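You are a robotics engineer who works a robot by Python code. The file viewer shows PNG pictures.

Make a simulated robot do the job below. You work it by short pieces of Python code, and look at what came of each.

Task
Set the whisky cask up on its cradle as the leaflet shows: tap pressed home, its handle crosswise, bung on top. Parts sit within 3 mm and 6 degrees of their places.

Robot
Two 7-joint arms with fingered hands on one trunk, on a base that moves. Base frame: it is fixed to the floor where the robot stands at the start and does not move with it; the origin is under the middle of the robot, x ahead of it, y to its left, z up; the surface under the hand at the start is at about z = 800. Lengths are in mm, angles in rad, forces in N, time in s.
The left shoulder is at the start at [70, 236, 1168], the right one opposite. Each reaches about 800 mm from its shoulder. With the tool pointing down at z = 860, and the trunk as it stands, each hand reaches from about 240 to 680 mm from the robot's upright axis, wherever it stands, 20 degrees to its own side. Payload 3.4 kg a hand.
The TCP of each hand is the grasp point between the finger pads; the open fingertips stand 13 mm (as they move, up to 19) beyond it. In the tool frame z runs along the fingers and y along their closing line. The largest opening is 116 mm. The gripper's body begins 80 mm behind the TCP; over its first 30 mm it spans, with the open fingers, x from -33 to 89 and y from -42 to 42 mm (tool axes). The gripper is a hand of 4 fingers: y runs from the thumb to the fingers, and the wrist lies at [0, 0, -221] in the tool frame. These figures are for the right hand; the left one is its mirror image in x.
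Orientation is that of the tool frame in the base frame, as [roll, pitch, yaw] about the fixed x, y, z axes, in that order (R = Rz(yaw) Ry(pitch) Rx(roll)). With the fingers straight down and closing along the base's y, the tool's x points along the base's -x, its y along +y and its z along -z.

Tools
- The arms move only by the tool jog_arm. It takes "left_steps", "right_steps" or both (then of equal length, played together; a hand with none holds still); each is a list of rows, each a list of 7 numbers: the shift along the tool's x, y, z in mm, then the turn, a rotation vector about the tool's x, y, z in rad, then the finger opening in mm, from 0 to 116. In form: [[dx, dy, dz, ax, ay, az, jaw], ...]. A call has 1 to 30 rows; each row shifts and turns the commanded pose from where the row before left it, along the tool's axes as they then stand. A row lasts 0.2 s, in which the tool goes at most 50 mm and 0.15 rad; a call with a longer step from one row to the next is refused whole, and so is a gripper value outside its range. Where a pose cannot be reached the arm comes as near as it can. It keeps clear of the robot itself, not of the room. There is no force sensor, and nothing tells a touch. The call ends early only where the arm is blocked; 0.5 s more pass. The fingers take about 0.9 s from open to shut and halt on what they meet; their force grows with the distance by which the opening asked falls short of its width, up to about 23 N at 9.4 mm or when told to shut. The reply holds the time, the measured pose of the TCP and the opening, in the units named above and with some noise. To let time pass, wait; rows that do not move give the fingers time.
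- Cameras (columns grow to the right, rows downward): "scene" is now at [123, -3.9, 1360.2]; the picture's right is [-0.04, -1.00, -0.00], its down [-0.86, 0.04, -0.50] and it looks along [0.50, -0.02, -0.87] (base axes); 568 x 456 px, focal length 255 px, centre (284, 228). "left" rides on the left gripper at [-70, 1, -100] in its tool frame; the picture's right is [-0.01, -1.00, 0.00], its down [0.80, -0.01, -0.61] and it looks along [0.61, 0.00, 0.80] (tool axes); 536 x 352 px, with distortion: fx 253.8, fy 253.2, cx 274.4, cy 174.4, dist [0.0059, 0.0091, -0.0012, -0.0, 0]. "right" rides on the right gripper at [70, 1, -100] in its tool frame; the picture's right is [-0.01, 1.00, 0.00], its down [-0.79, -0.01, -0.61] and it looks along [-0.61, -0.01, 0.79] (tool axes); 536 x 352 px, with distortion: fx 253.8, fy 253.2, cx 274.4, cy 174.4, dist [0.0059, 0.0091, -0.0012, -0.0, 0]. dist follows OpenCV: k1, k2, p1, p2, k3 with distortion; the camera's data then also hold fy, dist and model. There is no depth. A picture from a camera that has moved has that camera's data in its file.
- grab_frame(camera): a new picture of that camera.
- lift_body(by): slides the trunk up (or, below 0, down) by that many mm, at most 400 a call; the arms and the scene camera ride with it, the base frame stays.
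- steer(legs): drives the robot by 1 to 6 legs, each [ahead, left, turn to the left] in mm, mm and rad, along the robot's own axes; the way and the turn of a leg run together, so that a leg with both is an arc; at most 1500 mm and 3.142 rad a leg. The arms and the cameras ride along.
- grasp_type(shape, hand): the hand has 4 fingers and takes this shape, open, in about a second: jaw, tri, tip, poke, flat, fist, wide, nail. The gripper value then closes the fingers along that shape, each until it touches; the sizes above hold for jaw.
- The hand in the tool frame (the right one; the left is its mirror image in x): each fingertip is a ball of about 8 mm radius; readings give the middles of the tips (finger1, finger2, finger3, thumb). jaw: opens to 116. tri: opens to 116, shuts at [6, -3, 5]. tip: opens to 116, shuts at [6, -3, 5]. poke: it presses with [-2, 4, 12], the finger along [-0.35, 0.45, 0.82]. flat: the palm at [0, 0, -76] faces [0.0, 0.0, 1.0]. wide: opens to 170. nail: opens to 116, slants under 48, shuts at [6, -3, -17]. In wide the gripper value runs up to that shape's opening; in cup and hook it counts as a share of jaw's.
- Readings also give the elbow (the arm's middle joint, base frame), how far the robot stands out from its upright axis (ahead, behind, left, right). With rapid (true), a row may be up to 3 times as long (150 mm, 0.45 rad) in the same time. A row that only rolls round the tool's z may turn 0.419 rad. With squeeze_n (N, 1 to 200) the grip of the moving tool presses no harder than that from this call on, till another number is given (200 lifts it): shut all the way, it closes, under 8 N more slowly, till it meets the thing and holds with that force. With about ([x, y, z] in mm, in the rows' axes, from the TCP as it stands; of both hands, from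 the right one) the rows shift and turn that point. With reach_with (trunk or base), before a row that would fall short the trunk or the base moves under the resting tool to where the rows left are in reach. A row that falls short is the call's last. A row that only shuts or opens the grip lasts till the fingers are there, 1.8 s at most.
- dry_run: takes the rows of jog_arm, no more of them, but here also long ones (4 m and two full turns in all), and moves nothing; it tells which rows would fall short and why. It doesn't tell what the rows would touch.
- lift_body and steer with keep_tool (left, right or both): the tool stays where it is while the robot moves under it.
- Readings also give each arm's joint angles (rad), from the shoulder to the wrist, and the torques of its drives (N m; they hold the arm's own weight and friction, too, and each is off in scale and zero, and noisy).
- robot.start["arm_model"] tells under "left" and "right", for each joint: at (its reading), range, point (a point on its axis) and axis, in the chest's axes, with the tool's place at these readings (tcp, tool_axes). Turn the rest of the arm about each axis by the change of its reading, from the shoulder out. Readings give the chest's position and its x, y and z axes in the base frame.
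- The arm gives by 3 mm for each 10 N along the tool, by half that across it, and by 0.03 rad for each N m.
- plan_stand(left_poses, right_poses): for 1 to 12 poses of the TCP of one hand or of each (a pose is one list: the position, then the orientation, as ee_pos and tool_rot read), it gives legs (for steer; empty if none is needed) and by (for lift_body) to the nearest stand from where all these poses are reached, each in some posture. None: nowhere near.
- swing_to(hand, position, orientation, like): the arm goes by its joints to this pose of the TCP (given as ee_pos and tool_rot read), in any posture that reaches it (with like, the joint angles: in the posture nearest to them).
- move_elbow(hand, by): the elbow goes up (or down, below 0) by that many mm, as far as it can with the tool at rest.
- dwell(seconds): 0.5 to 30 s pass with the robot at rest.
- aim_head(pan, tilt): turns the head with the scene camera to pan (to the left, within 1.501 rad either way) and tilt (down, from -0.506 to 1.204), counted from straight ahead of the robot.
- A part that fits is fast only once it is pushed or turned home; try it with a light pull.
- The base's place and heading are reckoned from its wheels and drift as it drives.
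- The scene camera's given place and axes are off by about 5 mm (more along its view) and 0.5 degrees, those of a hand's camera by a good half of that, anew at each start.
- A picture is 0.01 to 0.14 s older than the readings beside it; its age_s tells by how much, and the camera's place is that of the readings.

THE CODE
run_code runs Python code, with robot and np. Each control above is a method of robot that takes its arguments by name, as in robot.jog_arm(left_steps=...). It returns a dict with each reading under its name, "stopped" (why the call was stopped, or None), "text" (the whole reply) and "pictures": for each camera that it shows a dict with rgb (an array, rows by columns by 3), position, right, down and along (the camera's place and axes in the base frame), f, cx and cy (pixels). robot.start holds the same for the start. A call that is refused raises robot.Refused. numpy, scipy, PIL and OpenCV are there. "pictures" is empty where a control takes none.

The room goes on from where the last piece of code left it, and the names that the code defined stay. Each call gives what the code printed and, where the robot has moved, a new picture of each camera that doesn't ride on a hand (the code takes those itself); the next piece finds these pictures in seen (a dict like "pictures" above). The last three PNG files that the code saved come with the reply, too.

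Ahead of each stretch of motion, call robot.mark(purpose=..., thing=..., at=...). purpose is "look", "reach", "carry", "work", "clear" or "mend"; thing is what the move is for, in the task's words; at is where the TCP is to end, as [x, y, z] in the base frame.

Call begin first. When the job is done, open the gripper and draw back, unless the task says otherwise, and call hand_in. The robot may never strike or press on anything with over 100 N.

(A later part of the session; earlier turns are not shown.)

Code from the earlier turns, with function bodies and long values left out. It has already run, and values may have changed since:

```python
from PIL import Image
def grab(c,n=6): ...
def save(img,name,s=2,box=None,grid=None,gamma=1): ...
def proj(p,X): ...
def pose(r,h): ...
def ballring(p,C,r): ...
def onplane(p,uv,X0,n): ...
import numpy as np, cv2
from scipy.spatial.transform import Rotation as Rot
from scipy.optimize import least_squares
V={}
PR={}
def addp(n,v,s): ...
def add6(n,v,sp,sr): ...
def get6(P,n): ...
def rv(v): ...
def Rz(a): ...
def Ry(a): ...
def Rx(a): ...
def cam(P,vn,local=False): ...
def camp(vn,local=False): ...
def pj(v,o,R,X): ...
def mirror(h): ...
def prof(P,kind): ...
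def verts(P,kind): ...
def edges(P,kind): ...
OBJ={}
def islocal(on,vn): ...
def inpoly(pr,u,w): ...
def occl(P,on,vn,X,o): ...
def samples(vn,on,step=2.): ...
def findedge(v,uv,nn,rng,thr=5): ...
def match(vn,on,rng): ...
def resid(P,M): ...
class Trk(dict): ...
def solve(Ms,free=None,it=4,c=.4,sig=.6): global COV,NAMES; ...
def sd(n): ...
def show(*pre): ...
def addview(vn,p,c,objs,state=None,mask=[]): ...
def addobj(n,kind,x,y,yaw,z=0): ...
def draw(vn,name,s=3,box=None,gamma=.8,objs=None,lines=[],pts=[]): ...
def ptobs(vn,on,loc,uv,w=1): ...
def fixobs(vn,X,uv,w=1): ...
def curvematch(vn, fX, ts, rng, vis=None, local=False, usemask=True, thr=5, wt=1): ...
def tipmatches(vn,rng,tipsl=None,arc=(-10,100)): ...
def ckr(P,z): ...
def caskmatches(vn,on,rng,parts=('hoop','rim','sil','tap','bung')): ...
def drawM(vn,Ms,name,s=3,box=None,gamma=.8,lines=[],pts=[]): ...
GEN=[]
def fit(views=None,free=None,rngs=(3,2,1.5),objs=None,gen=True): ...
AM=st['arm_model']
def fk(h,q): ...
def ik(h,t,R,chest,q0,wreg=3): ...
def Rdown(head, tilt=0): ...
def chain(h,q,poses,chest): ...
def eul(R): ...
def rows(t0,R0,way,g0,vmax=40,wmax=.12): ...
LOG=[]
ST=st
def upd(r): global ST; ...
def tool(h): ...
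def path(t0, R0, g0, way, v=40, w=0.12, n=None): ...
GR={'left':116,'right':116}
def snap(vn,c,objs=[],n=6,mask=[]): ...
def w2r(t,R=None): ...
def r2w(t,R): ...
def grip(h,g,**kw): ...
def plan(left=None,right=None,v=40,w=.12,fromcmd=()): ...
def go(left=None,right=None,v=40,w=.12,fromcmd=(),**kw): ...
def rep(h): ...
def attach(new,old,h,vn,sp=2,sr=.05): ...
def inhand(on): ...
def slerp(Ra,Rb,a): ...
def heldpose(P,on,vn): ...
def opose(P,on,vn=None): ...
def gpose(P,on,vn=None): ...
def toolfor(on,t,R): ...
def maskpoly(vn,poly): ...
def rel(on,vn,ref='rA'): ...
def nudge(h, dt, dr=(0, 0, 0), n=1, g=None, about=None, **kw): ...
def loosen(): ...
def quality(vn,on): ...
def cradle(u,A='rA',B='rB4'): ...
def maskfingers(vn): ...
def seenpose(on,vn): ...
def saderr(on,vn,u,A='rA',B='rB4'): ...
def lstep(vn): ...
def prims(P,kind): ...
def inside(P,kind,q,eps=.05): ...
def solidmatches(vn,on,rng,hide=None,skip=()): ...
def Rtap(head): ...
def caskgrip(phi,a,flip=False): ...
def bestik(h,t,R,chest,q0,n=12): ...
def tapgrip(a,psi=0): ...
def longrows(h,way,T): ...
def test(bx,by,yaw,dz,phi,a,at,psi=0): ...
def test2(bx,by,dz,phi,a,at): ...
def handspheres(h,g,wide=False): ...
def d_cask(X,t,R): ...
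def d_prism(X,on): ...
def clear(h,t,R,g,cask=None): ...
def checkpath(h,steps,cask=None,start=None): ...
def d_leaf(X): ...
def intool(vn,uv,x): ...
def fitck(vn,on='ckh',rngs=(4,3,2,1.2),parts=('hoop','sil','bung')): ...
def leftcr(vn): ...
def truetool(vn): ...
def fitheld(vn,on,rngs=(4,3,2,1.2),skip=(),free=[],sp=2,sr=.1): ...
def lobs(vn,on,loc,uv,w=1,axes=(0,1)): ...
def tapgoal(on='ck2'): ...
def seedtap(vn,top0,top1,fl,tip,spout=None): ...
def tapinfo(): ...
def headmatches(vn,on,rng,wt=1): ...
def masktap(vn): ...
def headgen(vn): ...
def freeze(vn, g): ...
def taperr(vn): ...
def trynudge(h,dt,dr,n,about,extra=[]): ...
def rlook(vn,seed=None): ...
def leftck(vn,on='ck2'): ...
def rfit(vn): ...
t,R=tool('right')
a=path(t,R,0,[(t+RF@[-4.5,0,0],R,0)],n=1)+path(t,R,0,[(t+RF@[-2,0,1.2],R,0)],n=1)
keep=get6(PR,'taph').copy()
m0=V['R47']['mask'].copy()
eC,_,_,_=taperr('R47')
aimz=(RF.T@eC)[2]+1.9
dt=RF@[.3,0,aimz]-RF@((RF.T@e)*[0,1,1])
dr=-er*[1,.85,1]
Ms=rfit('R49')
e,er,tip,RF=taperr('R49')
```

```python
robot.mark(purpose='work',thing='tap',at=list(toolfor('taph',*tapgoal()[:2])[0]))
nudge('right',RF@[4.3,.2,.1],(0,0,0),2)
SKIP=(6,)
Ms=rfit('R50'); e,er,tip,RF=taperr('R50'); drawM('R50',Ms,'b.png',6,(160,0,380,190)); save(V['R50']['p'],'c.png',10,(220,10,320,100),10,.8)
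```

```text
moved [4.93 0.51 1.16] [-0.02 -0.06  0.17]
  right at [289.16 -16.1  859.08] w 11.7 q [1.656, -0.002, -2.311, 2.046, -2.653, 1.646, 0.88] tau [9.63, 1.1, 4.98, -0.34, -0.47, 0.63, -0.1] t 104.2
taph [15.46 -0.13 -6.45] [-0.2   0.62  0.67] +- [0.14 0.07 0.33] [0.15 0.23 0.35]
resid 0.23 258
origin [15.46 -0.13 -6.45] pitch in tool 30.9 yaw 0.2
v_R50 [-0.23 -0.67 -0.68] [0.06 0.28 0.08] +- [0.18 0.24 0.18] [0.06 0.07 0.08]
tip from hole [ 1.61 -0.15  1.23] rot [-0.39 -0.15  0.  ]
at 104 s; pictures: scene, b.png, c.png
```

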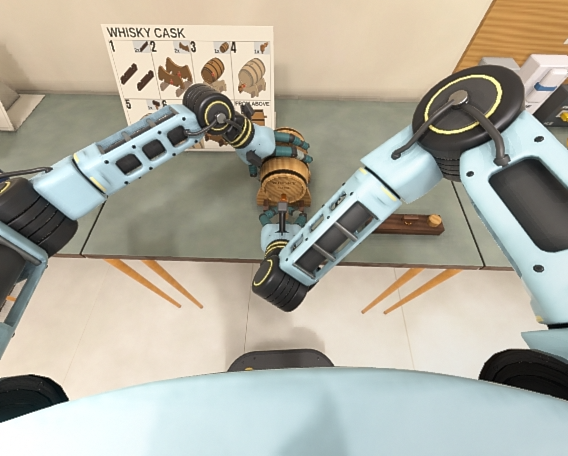

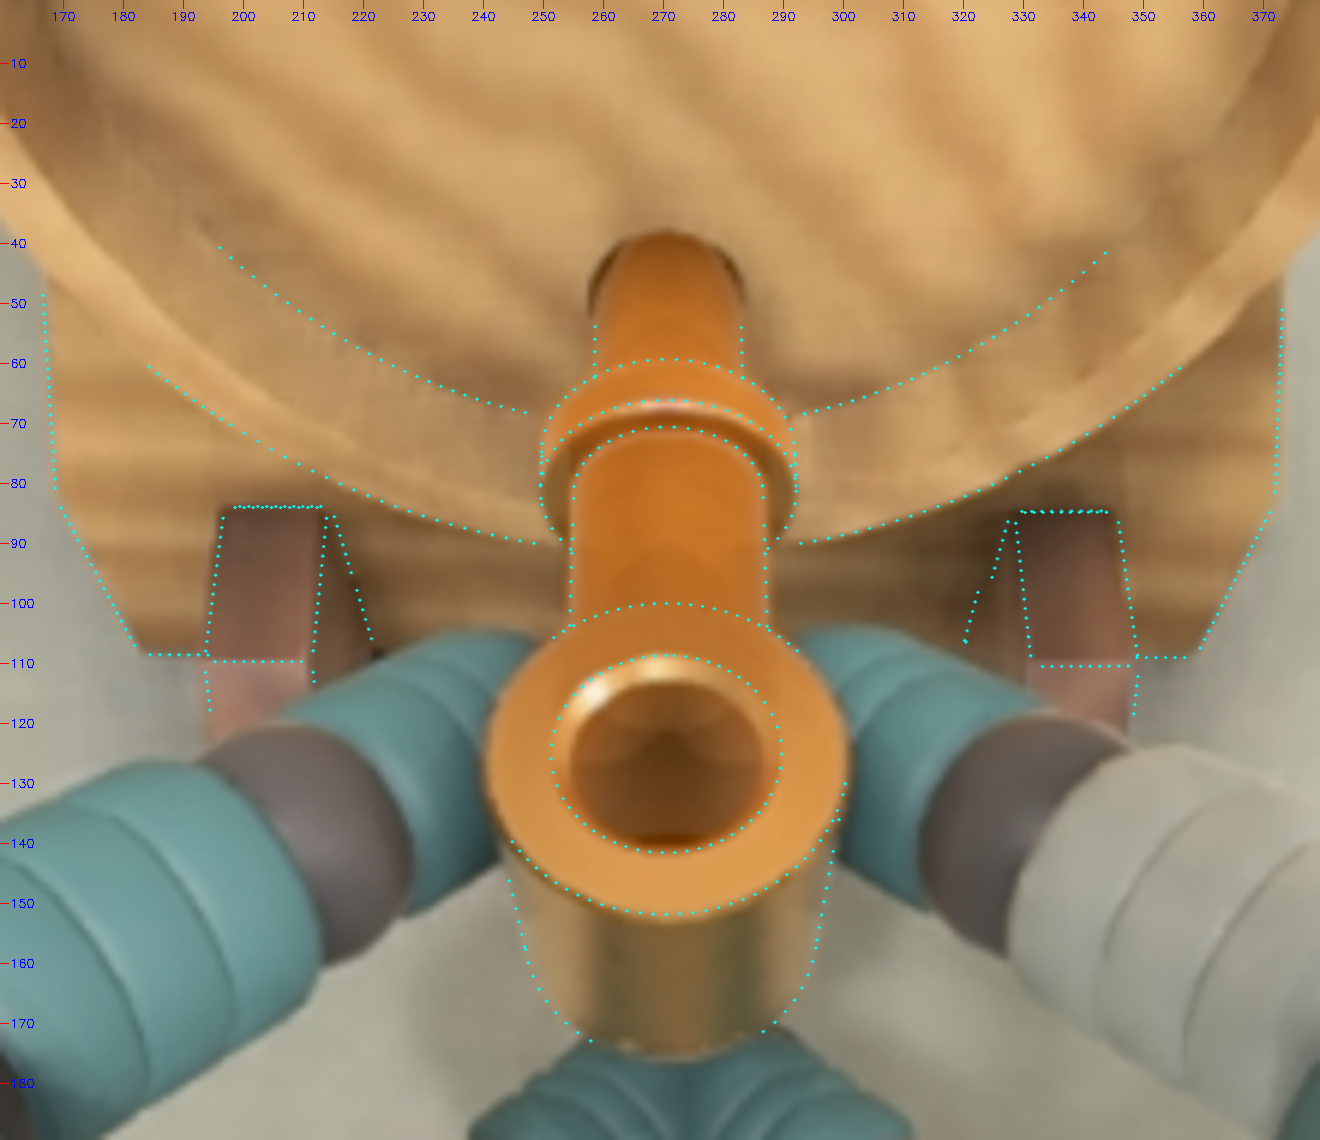

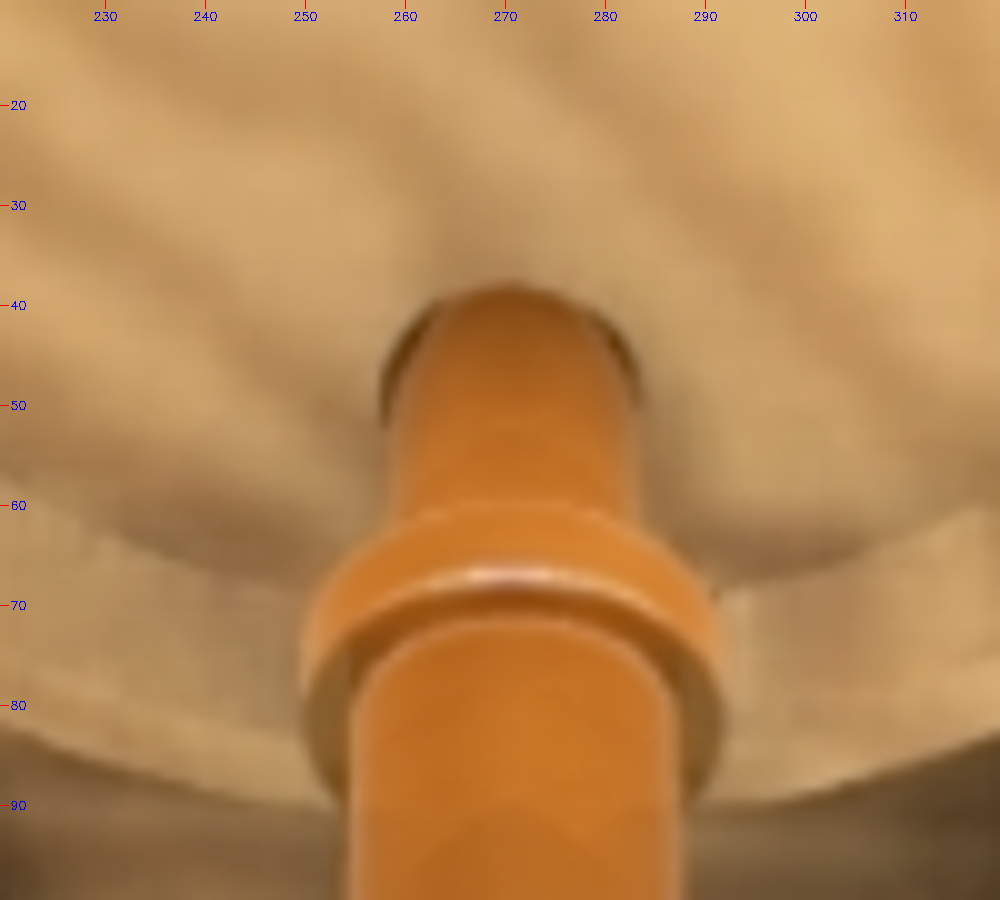

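```python
SKIP=(5,6); prev=1.6
for k,vn in enumerate(['R51','R52','R53']):
    z0=inhand('taph')[0][2]
    nudge('right',RF@[6,0,-.1],(0,0,0),2)
    Ms=rfit(vn); e,er,tip,RF=taperr(vn); dep=(RF.T@e)[0]
    tau=ST['right_joint torques']
    if dep-prev<4.2 or inhand('taph')[0][2]<z0-1 or tau[5]>1.15: break
    prev=dep
rep('left')
drawM(vn,Ms,'b.png',6,(160,20,380,200)); save(V[vn]['p'],'c.png',10,(220,30,320,120),10,.8)
```

```text
moved [ 4.83 -1.33  0.62] [0.09 0.19 0.01]
  right at [293.99 -17.42 859.71] w 11.7 q [1.663, 0.005, -2.313, 2.039, -2.655, 1.63, 0.873] tau [9.78, 1.16, 4.85, -0.09, -0.44, 0.67, -0.09] t 105.3
taph [15.35 -0.1  -6.26] [0.03 0.74 0.49] +- [0.15 0.07 0.33] [0.16 0.24 0.37]
resid 0.22 247
origin [15.35 -0.1  -6.26] pitch in tool 31.0 yaw -0.1
v_R51 [-0.38 -0.06 -0.78] [0.03 0.22 0.12] +- [0.19 0.24 0.18] [0.06 0.08 0.08]
tip from hole [ 6.6  -0.31  1.58] rot [-0.38 -0.14  0.33]
moved [ 6.12 -2.03 -0.79] [-0.07 -0.12 -0.1 ]
  right at [300.11 -19.45 858.91] w 11.9 q [1.667, 0.012, -2.313, 2.026, -2.656, 1.611, 0.864] tau [9.84, 1.33, 5.05, -0.32, -0.47, 0.77, -0.07] t 106.4
taph [15.35  0.45 -6.78] [1.5  0.52 0.86] +- [0.15 0.06 0.34] [0.18 0.25 0.32]
resid 0.32 247
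origin [15.35  0.45 -6.78] pitch in tool 30.8 yaw -1.1
v_R52 [-0.18  1.34  0.02] [0.09 0.14 0.18] +- [0.21 0.26 0.2 ] [0.06 0.09 0.09]
tip from hole [12.58  0.1   1.88] rot [ 0.68 -0.17  1.38]
moved [5.27 2.14 0.33] [0.08 0.07 0.1 ]
  right at [305.38 -17.31 859.25] w 11.7 q [1.67, 0.019, -2.316, 2.016, -2.66, 1.595, 0.857] tau [11.04, 2.13, 5.07, -1.26, -0.57, 1.04, -0.1] t 107.5
taph [14.72  0.6  -6.95] [ 2.28  0.84 -0.27] +- [0.15 0.06 0.33] [0.19 0.25 0.29]
resid 0.3 241
origin [14.72  0.6  -6.95] pitch in tool 31.1 yaw -2.4
v_R53 [-0.88 -1.   -0.69] [ 0.06  0.16 -0.07] +- [0.21 0.26 0.2 ] [0.07 0.09 0.1 ]
tip from hole [16.62  0.76  1.21] rot [ 0.12 -0.36  2.47]
  left at [408.52 -17.09 906.51] w 110.3 q [1.152, 0.443, -1.236, 1.454, -1.772, 1.051, -0.675] tau [11.95, -0.8, 3.73, 2.52, 0.37, 0.33, -0.04] t 107.5
at 107 s; pictures: scene, b.png, c.png
```

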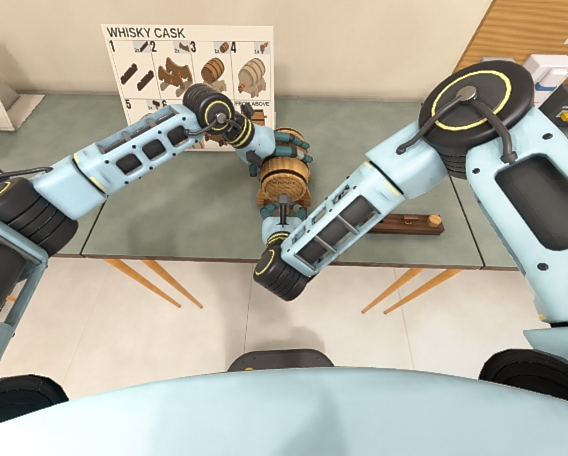

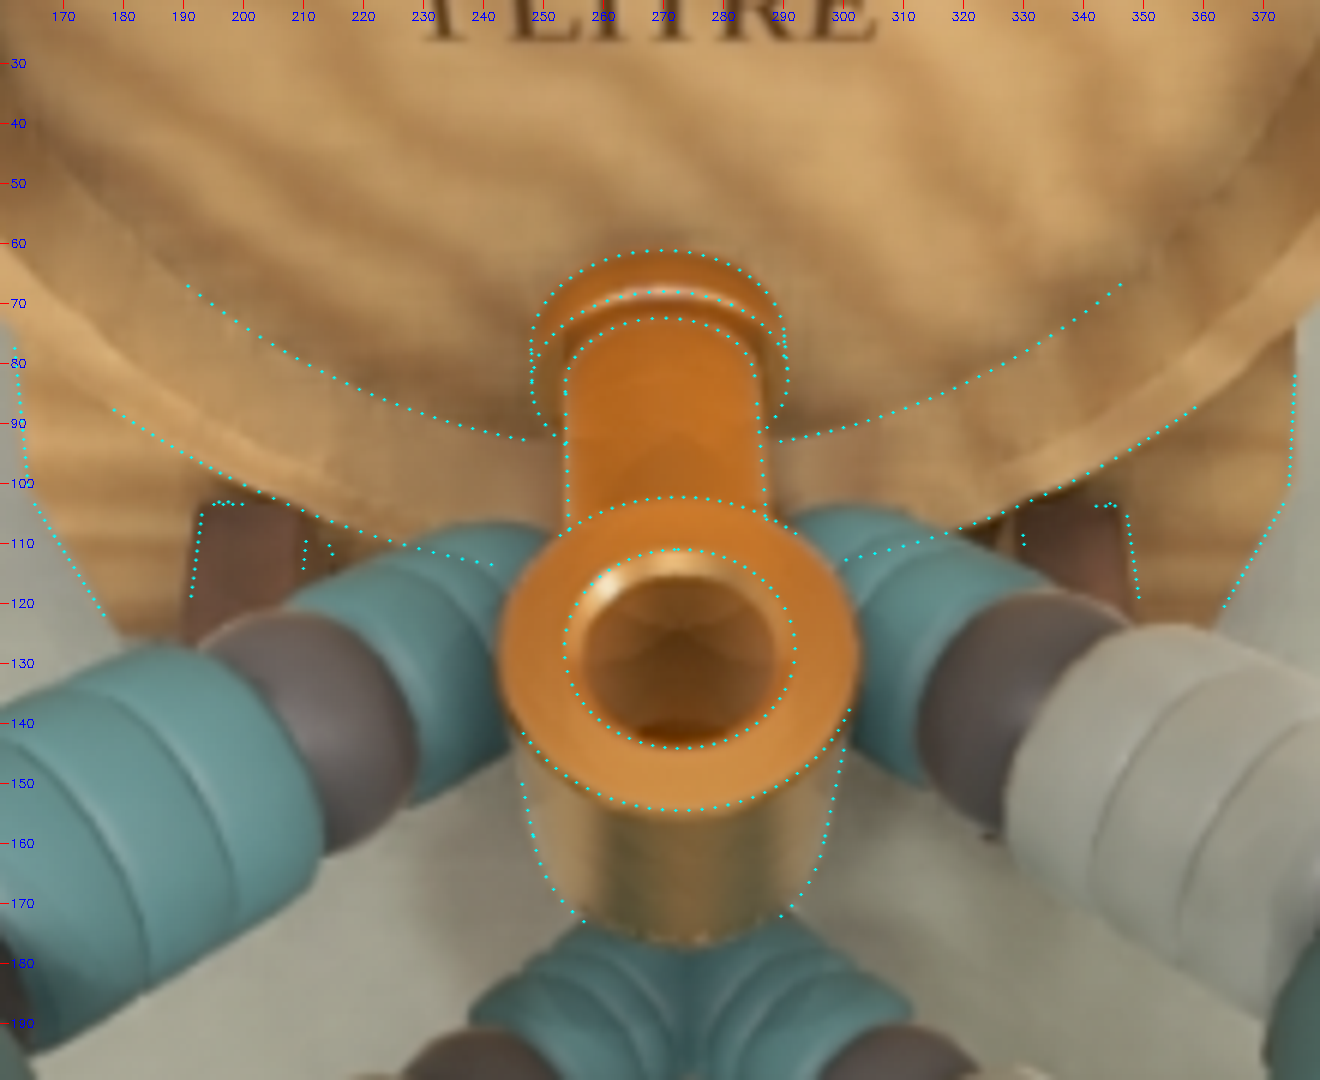

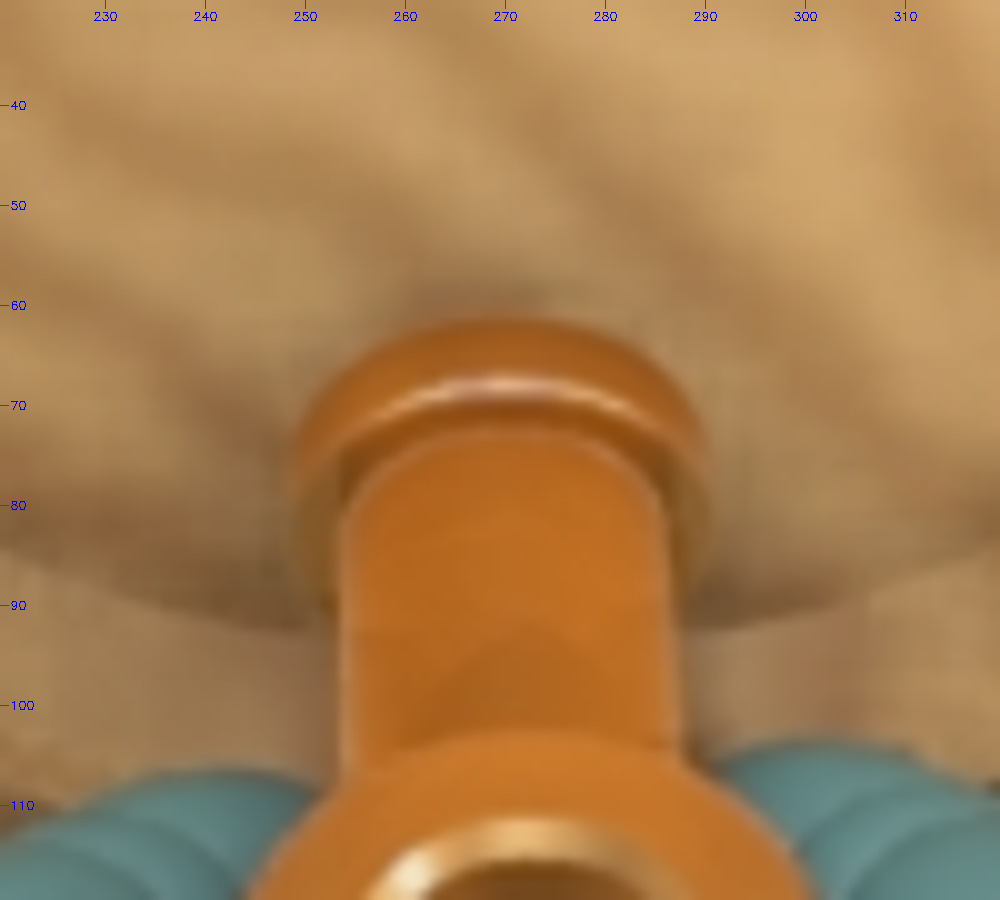

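```python
import inspect
print({k:round(float(v),2) for k,v in PR.items() if k.startswith(('h_','b_','t_','hd','bg','tp'))})
print(list(OBJ.keys()))
rep('right');rep('left')
```

```text
{'t_b0': 12.17, 't_b1': 11.96, 't_b2': 17.18, 't_b3': 29.76, 't_rb': 11.21, 't_rc': 6.01, 't_rp0': 4.76, 't_rp1': 3.82, 't_f0': 30.38, 't_f1': 34.14, 't_rn': 7.24, 't_rf': 9.75, 't_s0': 49.47, 't_s1': 53.46, 't_rs': 5.87, 't_rt': 4.34, 't_ro': 7.12, 'h_f': 3.0, 'h_rf': 8.5, 'h_s0': 11.0, 'h_s1': 14.0, 'h_rs': 6.0, 'h_rt': 4.5, 'h_T': 10.0, 'h_L': 36.0, 'h_H': 21.0, 'h_c': 2.0, 'b_h1': 12.0, 'b_h2': 14.0, 'b_r0': 14.0, 'b_r1': 14.5, 'b_r2': 12.5, 'b_s0': 10.0, 'b_s1': 14.0, 'b_rs': 9.0, 'b_rt': 7.0, 'hd.0': 281.3, 'hd.3': 0.0, 'hd.1': -321.3, 'hd.4': 0.0, 'hd.2': 824.56, 'hd.5': 0.0, 'bg.0': 276.6, 'bg.3': 0.0, 'bg.1': -383.5, 'bg.4': 0.0, 'bg.2': 824.56, 'bg.5': 0.0}
['rA', 'rB', 'sR', 'sL', 'ck', 'rB2', 'rB3', 'rBh', 'rBl', 'rB4', 'sLh', 'sRh', 's1', 'rA2', 'rB5', 'sL2', 's2', 'rA3', 'rB6', 's1b', 'tap', 'ckh', 'hd', 'bg', 'taph', 'ck2', 'ck3']
  right at [305.38 -17.31 859.25] w 11.7 q [1.67, 0.019, -2.316, 2.016, -2.66, 1.595, 0.857] tau [11.04, 2.13, 5.07, -1.26, -0.57, 1.04, -0.1] t 107.5
  left at [408.52 -17.09 906.51] w 110.3 q [1.152, 0.443, -1.236, 1.454, -1.772, 1.051, -0.675] tau [11.95, -0.8, 3.73, 2.52, 0.37, 0.33, -0.04] t 107.5
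at 107 s; pictures: none, as the robot has not moved
```

```python
pr=grab('right',6); pl=grab('left',6); ps=grab('scene',6)
save(pr,'r.png',2,gamma=.8); save(pl,'l.png',2,gamma=.8); save(ps,'s.png',2,gamma=.8)
print(tool('right')); print(ST['right_fingertips']); print(tapgoal()); print(SKIP)
```

```text
(array([305.38, -17.31, 859.25]), array([[ 0.5 , -0.06,  0.86],
       [-0.02, -1.  , -0.06],
       [ 0.86,  0.01, -0.5 ]]))
[[18.8, 12.5, 2.9], [-18.8, 5.9, 3.7], [-19.8, -3.6, 4.6], [18.7, -12.4, 2.0]]
(array([302.74, -18.17, 873.71]), array([[ 1.  ,  0.06, -0.01],
       [-0.06,  1.  , -0.  ],
       [ 0.01,  0.  ,  1.  ]]), array([336.81, -20.24, 873.9 ]))
(5, 6)
at 107 s; pictures: r.png, l.png, s.png
```

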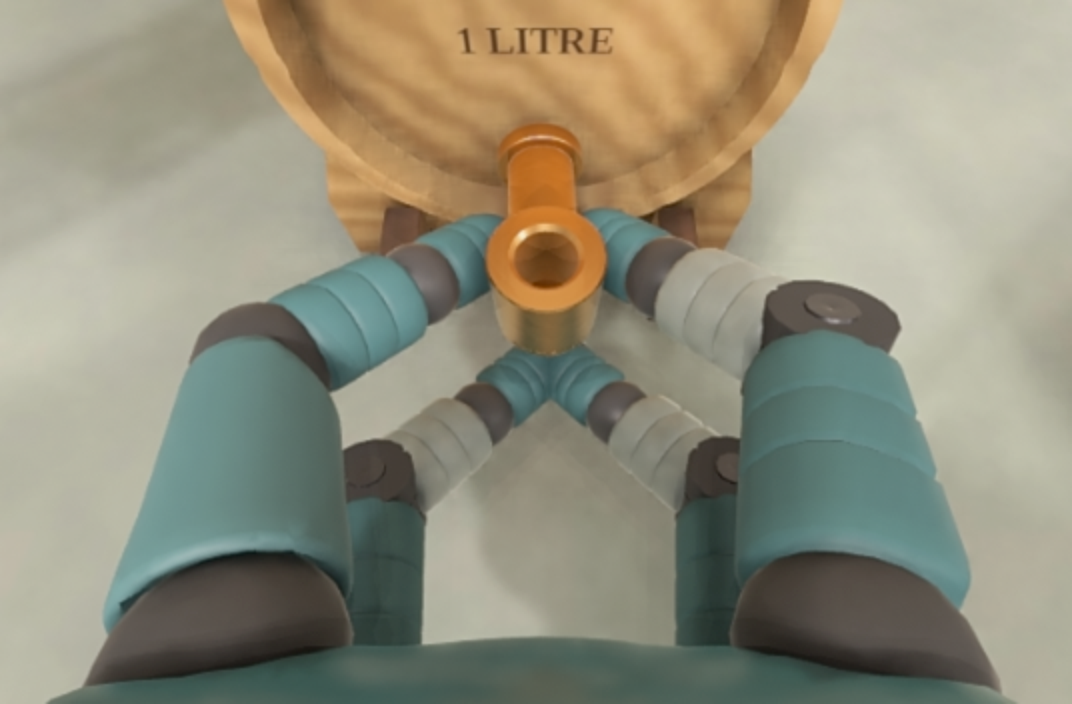

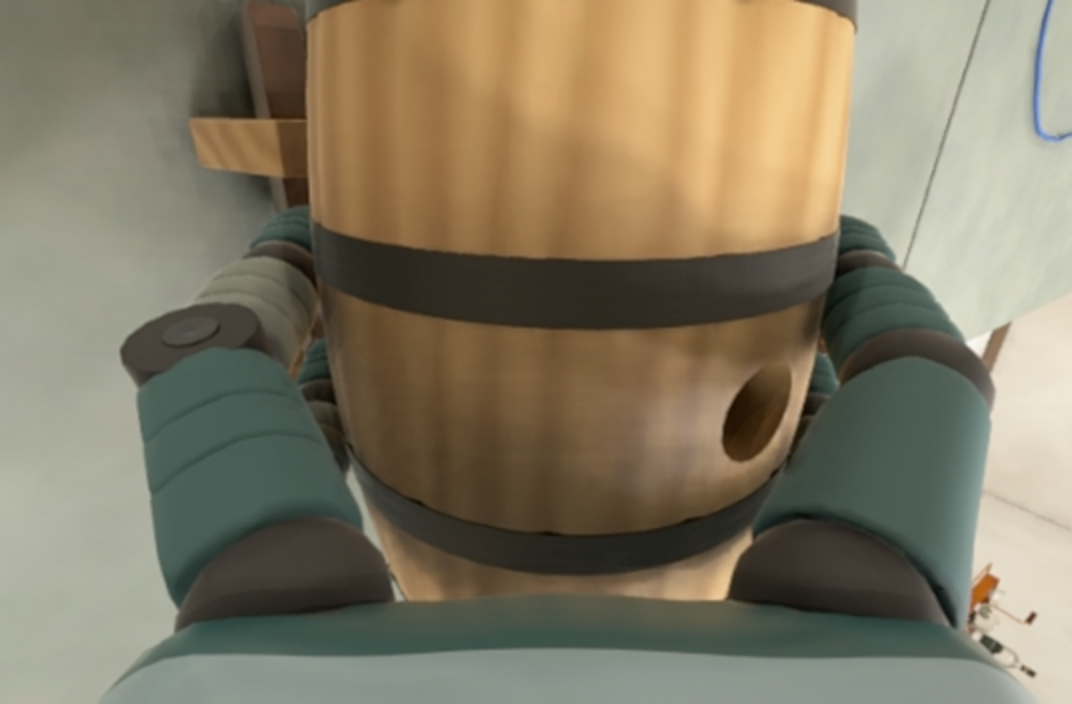

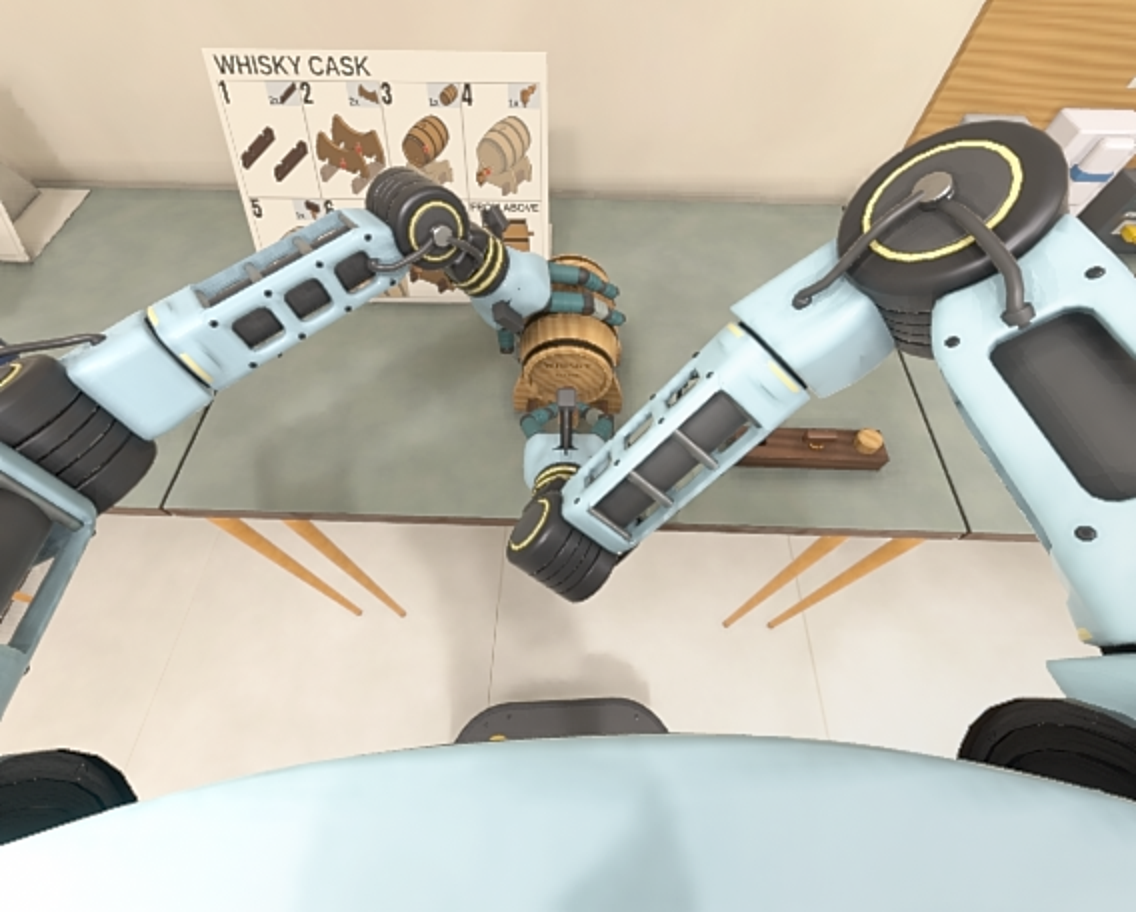

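```python
def push2(dr=None,dl=None,n=2,**kw):
    a={}
    for h,d in (('right',dr),('left',dl)):
        if d is not None:
            t,R=tool(h); a[h+'_steps']=[[*map(float,R.T@np.array(d,float)/n),0,0,0,GR[h]]]*n
    b={h:tool(h) for h in ('left','right')}
    upd(robot.jog_arm(**a,**kw))
    for h in ('right','left'):
        t2,R2=tool(h); print(h,'moved',t2-b[h][0],np.degrees(Rot.from_matrix(R2@b[h][1].T).as_rotvec())); rep(h)
tF,RF,hole=tapgoal()
d=RF@[4.5,0.8,0]
robot.mark(purpose='work',thing='tap',at=[float(x) for x in tool('right')[0]+d])
push2(d,RF@[-1.0,0,0],n=2)
print(ST['right_fingertips'])
p=snap('R54','right',['s2','rA3','rB6']); save(p,'r.png',6,(200,30,340,200),grid=10,gamma=.8); save(pr,'r0.png',6,(200,30,340,200),grid=10,gamma=.8)
```

```text
right moved [ 2.79 -0.67 -1.55] [-0.05  0.05 -0.09]
  right at [308.17 -17.99 857.7 ] w 11.8 q [1.67, 0.019, -2.314, 2.005, -2.658, 1.583, 0.85] tau [12.03, 2.77, 5.06, -2.97, -1.0, 1.19, -0.12] t 108.6
left moved [ 0.82 -0.79  1.5 ] [-0.   -0.49  0.1 ]
  left at [409.34 -17.89 908.01] w 110.3 q [1.15, 0.449, -1.237, 1.463, -1.78, 1.044, -0.674] tau [9.82, -1.42, 2.33, 3.95, 1.26, 0.96, 0.12] t 108.6
[[18.8, 12.5, 2.9], [-18.8, 5.9, 3.7], [-19.8, -3.6, 4.6], [17.4, -12.0, 1.9]]
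at 109 s; pictures: scene, r.png, r0.png
```

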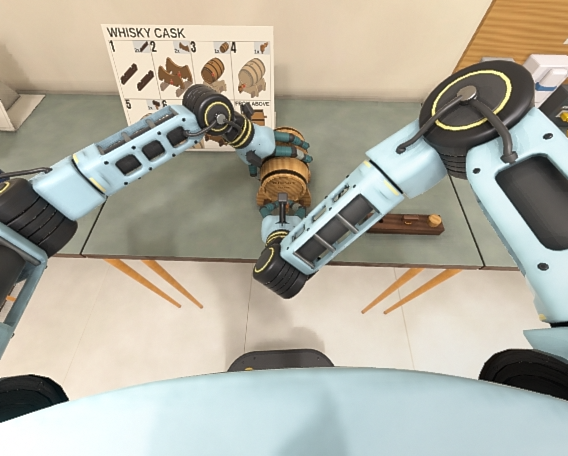

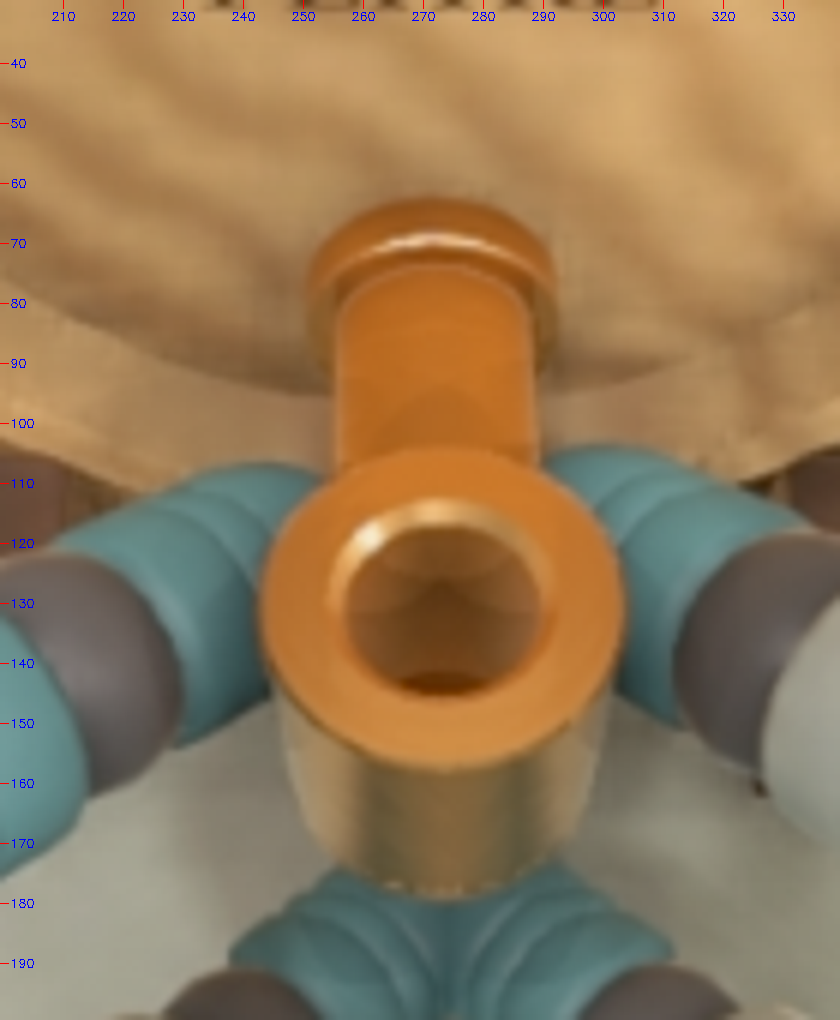

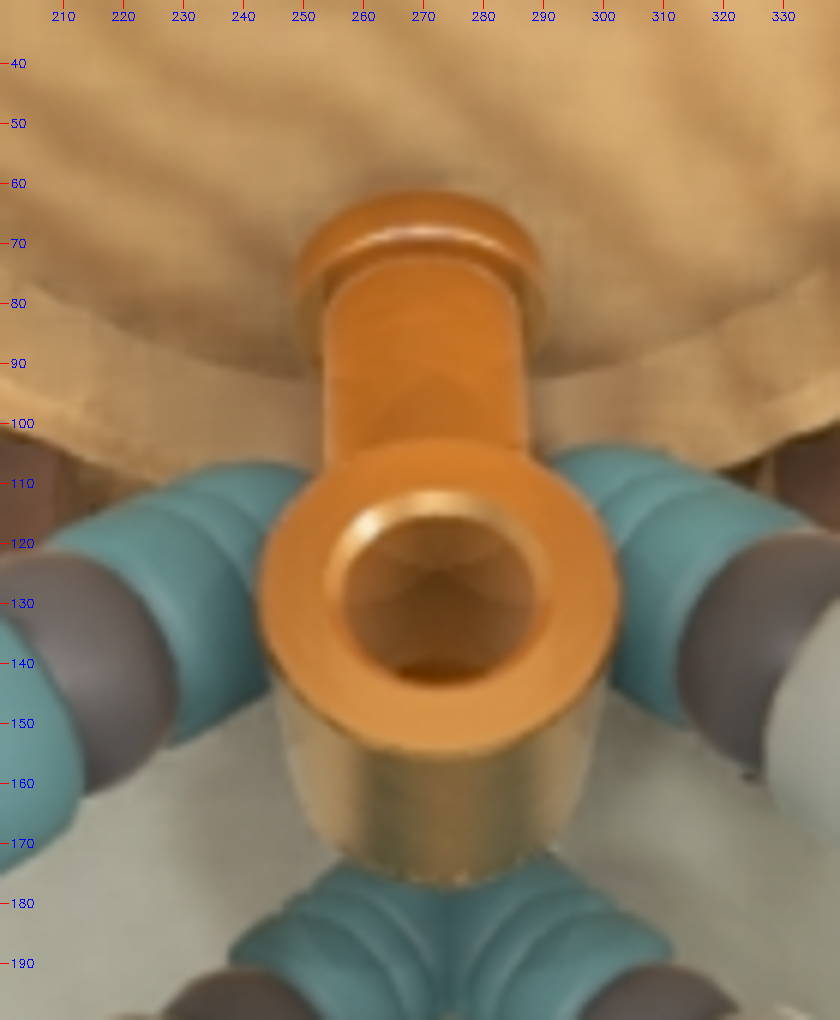

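```python
for i in (-1,-2,-3): print(GEN[i][:2])
print([ (g[0],g[1]) for g in GEN][-14:])
Ms=rfit('R54'); e=taperr('R54'); show('ck2')
drawM('R54',Ms,'r.png',3,(100,0,440,230))
```

```text
('R53', 'ck2')
('R52', 'ck2')
('R51', 'ck2')
[('R40', 'bg'), ('R41', 'tap'), ('R44', 'ck2'), ('R45', 'ck2'), ('L45', 'ck2'), ('S45', 'ck2'), ('R46', 'ck2'), ('R47', 'ck2'), ('R48', 'ck2'), ('R49', 'ck2'), ('R50', 'ck2'), ('R51', 'ck2'), ('R52', 'ck2'), ('R53', 'ck2')]
taph [14.56  0.84 -8.08] [1.1  0.96 0.22] +- [0.14 0.06 0.32] [0.17 0.25 0.29]
resid 0.29 244
origin [14.56  0.84 -8.08] pitch in tool 31.2 yaw -1.1
v_R54 [-1.13  0.3  -0.18] [0.1  0.15 0.06] +- [0.21 0.26 0.21] [0.06 0.1  0.1 ]
tip from hole [18.13  0.36  0.68] rot [-0.06 -0.43  1.24]
ck2 [403.35 -24.33 902.24] [ 0.   -0.04 -0.01] +- [0 0 0] [0. 0. 0.]
at 109 s; pictures: r.png
```

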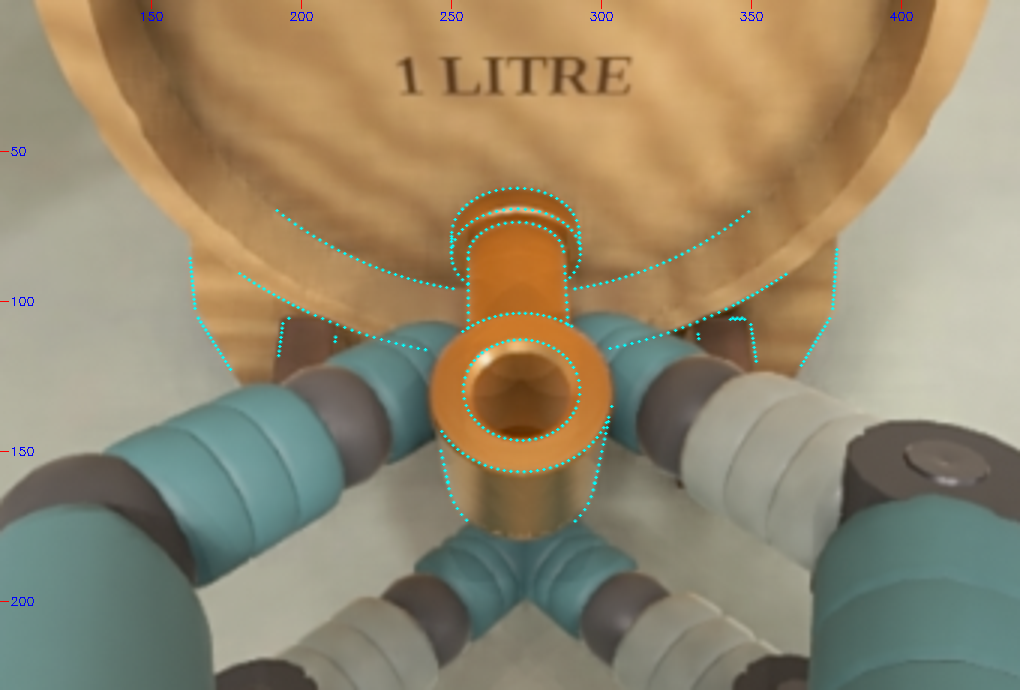

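```python
def jac(h,q):
    q=np.array(q,float); p0,R0=fk(h,q); J=np.zeros((6,7))
    for i in range(7):
        d=np.zeros(7); d[i]=1e-4; p,R=fk(h,q+d); J[:3,i]=(p[-1]-p0[-1])/1e-4/1000; J[3:,i]=Rot.from_matrix(R@R0.T).as_rotvec()/1e-4
    return J
np.set_printoptions(linewidth=160)
for r in LOG[-12:]:
    print(r['t'],np.round(r['right_ee_pos'],1),r['right_joint torques'],'|',np.round(r['left_ee_pos'],1),r['left_joint torques'])
print(jac('right',ST['right_joint angles']).round(3)); print(jac('left',ST['left_joint angles']).round(3))
print(AM['right']['range'])
print({k:round(float(v),2) for k,v in PR.items() if k.startswith('c_')})
for vn in ['R44','R45','R46','R47']:
    print(vn,V[vn]['o'].round(),V[vn]['R'][:,2].round(2))
save(V['R46']['img'],'a.png',2,gamma=.8); save(V['R47']['img'],'b.png',2,gamma=.8)
```

```text
93.9 [ 277.  -252.3  911. ] [11.63, 0.44, 6.47, -0.08, 0.26, 0.39, -0.06] | [409.7 -18.8 907.8] [12.58, -1.21, 4.22, 3.04, 0.36, -0.22, -0.02]
97.7 [248.2 -13.6 860.8] [8.32, -0.48, 5.56, 1.02, -0.51, 0.5, -0.1] | [409.5 -18.5 907.7] [11.8, -0.05, 3.99, 2.17, 0.23, -0.03, -0.02]
99.6 [271.8 -13.7 857.3] [8.47, 0.51, 4.85, 0.44, -0.53, 0.75, -0.03] | [409.5 -18.5 907.7] [11.97, -0.07, 4.12, 2.21, 0.23, -0.03, -0.05]
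100.5 [281.2 -16.1 857.8] [9.43, -0.05, 4.82, 0.53, -0.43, 0.66, -0.05] | [409.4 -18.4 907.6] [12.52, -0.63, 3.69, 2.53, 0.12, 0.11, 0.01]
101.6 [287.5 -16.7 855.8] [12.59, 2.48, 5.27, -2.5, -1.0, 1.76, -0.13] | [409.7 -17.6 908. ] [11.02, -1.31, 3.03, 3.44, 0.84, 0.62, 0.02]
102.5 [283.6 -15.7 856.9] [9.49, 0.04, 5.13, 0.3, -0.4, 0.83, -0.01] | [408.4 -17.7 908. ] [12.19, -0.46, 3.78, 2.19, 0.19, 0.14, 0.01]
103.3 [282.3 -16.6 858.9] [9.59, 0.83, 5.12, 0.08, -0.44, 0.66, -0.12] | [408.4 -17.7 908. ] [12.04, -0.09, 3.8, 2.17, 0.24, -0.03, 0.01]
104.2 [287.8 -16.7 858.3] [9.63, 1.1, 4.98, -0.34, -0.47, 0.63, -0.1] | [408.4 -17.7 908. ] [12.32, -0.3, 4.05, 2.23, 0.26, 0.03, -0.05]
105.3 [293.1 -16.7 859.2] [9.78, 1.16, 4.85, -0.09, -0.44, 0.67, -0.09] | [408.4 -17.8 908.1] [11.94, -0.15, 3.71, 2.44, 0.21, 0.06, 0.01]
106.4 [300.5 -18.7 859.4] [9.84, 1.33, 5.05, -0.32, -0.47, 0.77, -0.07] | [408.4 -17.8 908.1] [12.1, -0.22, 3.88, 2.3, 0.23, 0.03, -0.04]
107.5 [303.3 -18.7 858.3] [11.04, 2.13, 5.07, -1.26, -0.57, 1.04, -0.1] | [408.7 -17.8 908.1] [11.95, -0.8, 3.73, 2.52, 0.37, 0.33, -0.04]
108.6 [307.  -17.1 858.6] [12.03, 2.77, 5.06, -2.97, -1.0, 1.19, -0.12] | [408.3 -18.3 908.8] [9.82, -1.42, 2.33, 3.95, 1.26, 0.96, 0.12]
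[[ 0.31  0.21 -0.02 -0.36 -0.08  0.07  0.  ]
 [ 0.   -0.35  0.34  0.06 -0.16 -0.15 -0.  ]
 [ 0.39  0.02  0.22 -0.09 -0.12  0.15  0.  ]
 [-0.    0.1   0.99 -0.06 -0.34 -0.38  0.86]
 [-1.   -0.   -0.02  0.68  0.68 -0.73 -0.06]
 [ 0.   -0.99  0.1   0.73 -0.65 -0.56 -0.5 ]]
[[ 0.26  0.23  0.2  -0.28 -0.15 -0.12  0.  ]
 [ 0.    0.55 -0.03 -0.27 -0.11  0.13  0.  ]
 [ 0.49 -0.1   0.42  0.16  0.03 -0.13  0.  ]
 [ 0.    0.41 -0.82 -0.25 -0.59  0.8  -0.22]
 [-1.    0.   -0.43 -0.3   0.8   0.57  0.56]
 [ 0.    0.91  0.37 -0.92 -0.09 -0.18  0.8 ]]
[[-1.15192, 2.96706], [-0.40143, 2.56563], [-2.56563, 2.56563], [0.03491, 2.51327], [-2.86234, 2.86234], [-2.00713, 2.00713], [-3.00197, 3.00197]]
{'c_R': 57.85, 'c_r': 48.53, 'c_h': 75.16, 'c_ri': 43.78, 'c_z1': 18.97, 'c_z2': 28.96, 'c_z3': 60.82, 'c_z4': 70.82, 'c_e': 27.98, 'c_rt': 6.35, 'c_zh': 66.81, 'c_rb': 9.53, 'c_ro': 49.11, 'c_rh': 42.18}
R44 [201.  -6. 972.] [ 0.37 -0.05 -0.93]
R45 [215.  -6. 965.] [ 0.44 -0.05 -0.9 ]
R46 [223. -11. 966.] [ 0.44 -0.05 -0.9 ]
R47 [231. -10. 963.] [ 0.43 -0.05 -0.9 ]
at 109 s; pictures: a.png, b.png
```

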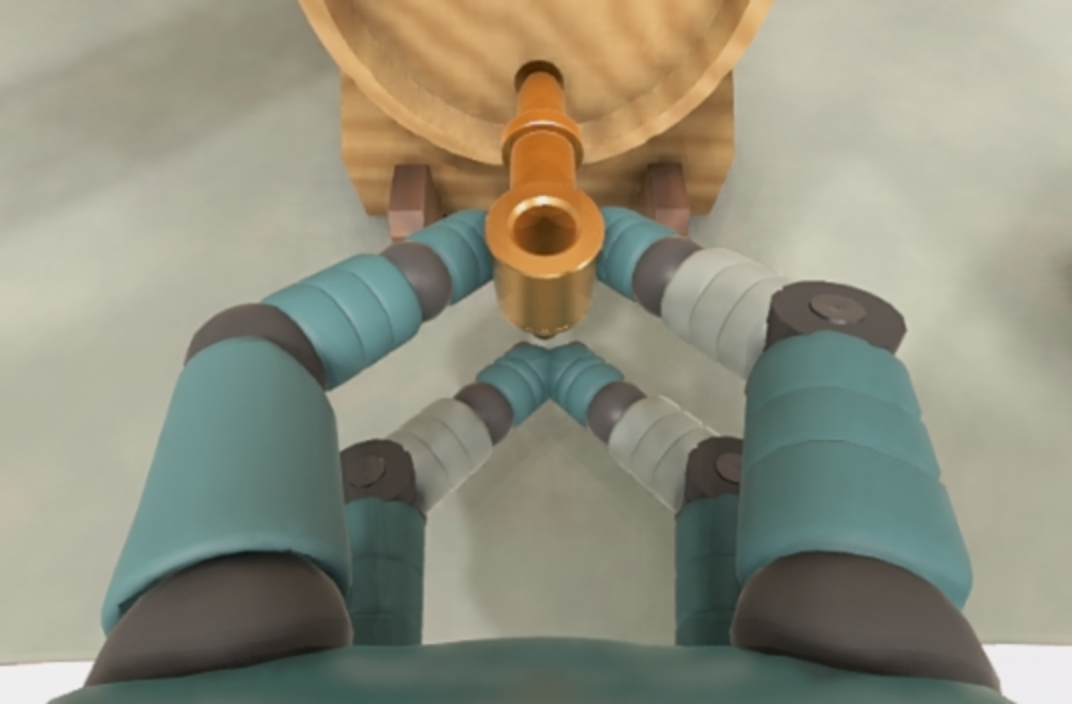

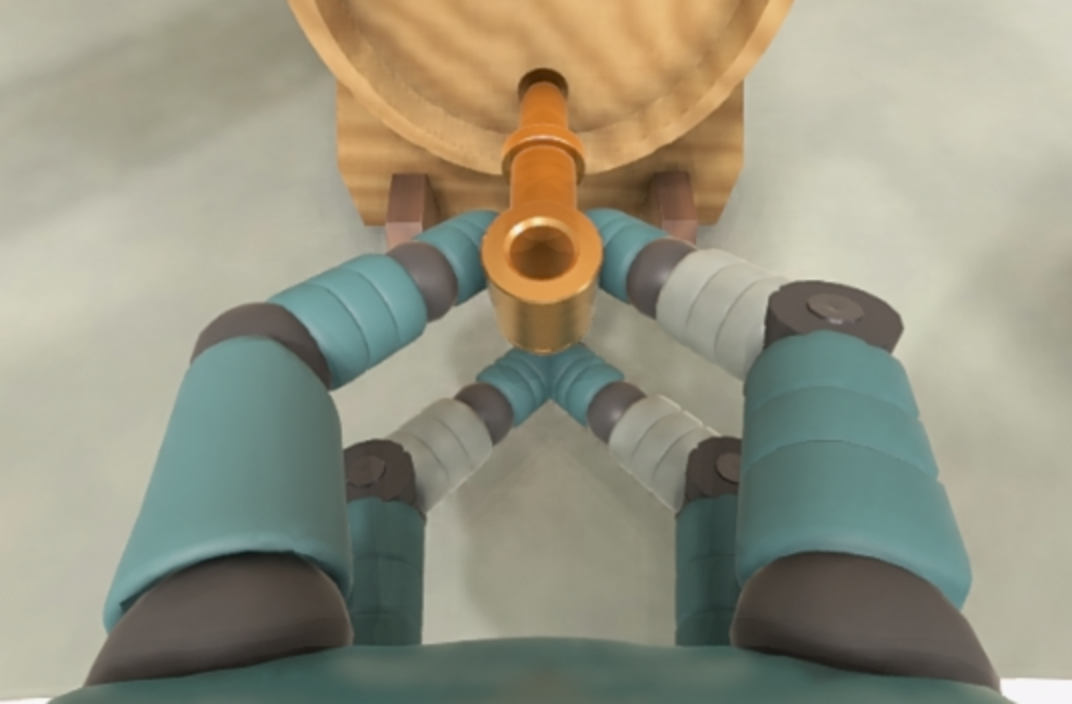

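```python
def headrect(vn,s=6,W=48):
    tF,RF,hole=tapgoal(); u=np.arange(-W*s,W*s)/s; v=np.arange(-20*s,50*s)/s
    U,Vv=np.meshgrid(u,v[::-1]); X=hole+(-U.reshape(-1,1))*RF[:,1]+Vv.reshape(-1,1)*RF[:,2]
    uv=proj(camp(vn),X).astype(np.float32); img=np.clip(V[vn]['img'],0,255).astype(np.uint8)
    out=cv2.remap(img,uv[:,0].reshape(U.shape),uv[:,1].reshape(U.shape),cv2.INTER_CUBIC)
    ok=((uv[:,1]>2)&(uv[:,1]<349)).reshape(U.shape)
    return out,U,Vv,ok
def regi(va,vb):
    A,U,Vv,oa=headrect(va); B,_,_,ob=headrect(vb)
    m=oa&ob&(np.hypot(U,Vv-28)<39)&~((np.abs(U)<13)&(Vv<13))
    def hp(I):
        g=I.astype(np.float32).mean(2); mm=m.astype(np.float32); return (cv2.GaussianBlur(g,(0,0),2)-cv2.GaussianBlur(g*mm,(0,0),25)/(cv2.GaussianBlur(mm,(0,0),25)+1e-6))
    a,b=hp(A),hp(B); m2=cv2.erode(m.astype(np.uint8),np.ones((13,13)))>0; yy,xx=np.nonzero(m2); yy,xx=yy[::7],xx[::7]
    from scipy.ndimage import map_coordinates as mc
    def f(p):
        return mc(b,[yy-6*(p[1]+p[2]*Vv[yy,xx]+p[4]*U[yy,xx]),xx+6*(p[0]+p[3]*U[yy,xx]+p[5]*Vv[yy,xx])],order=1)*p[6]-a[yy,xx]
    s=least_squares(f,[0,0,0,0,0,0,1.],diff_step=None,x_scale=[1,1,.02,.02,.02,.02,1])
    return s.x,np.std(s.fun)/np.std(a[yy,xx])
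for a,b in (('R45','R47'),('R47','R53'),('R47','R54'),('R53','R54')): 
    x,e=regi(a,b); print(a,b,x.round(3).tolist(),round(e,2))
ims=[]
for vn in ('R45','R47','R53','R54'):
    I=headrect(vn,12,16)[0][(50-14)*12:(50+14)*12].copy()
    for r,c in ((6.35,(0,255,255)),(9.75,(0,255,0))):
        for an in np.linspace(0,6.28,40): cv2.circle(I,(int(16*12+r*12*np.cos(an)),int(14*12+r*12*np.sin(an))),1,c,-1)
    ims.append(I)
Image.fromarray(np.vstack([np.hstack(ims[:2]),np.hstack(ims[2:])])).resize((1152,1008)).save('a.png')
```

```text
R45 R47 [-0.094, 0.105, -0.009, 0.001, -0.002, 0.007, 1.009] 0.2
R47 R53 [-0.07, 0.058, 0.004, 0.01, -0.007, -0.001, 1.059] 0.31
R47 R54 [0.012, -0.296, 0.0, 0.006, 0.001, -0.006, 1.033] 0.29
R53 R54 [-0.0, -0.098, -0.033, -0.001, 0.005, 0.011, 0.957] 0.18
at 109 s; pictures: a.png
```

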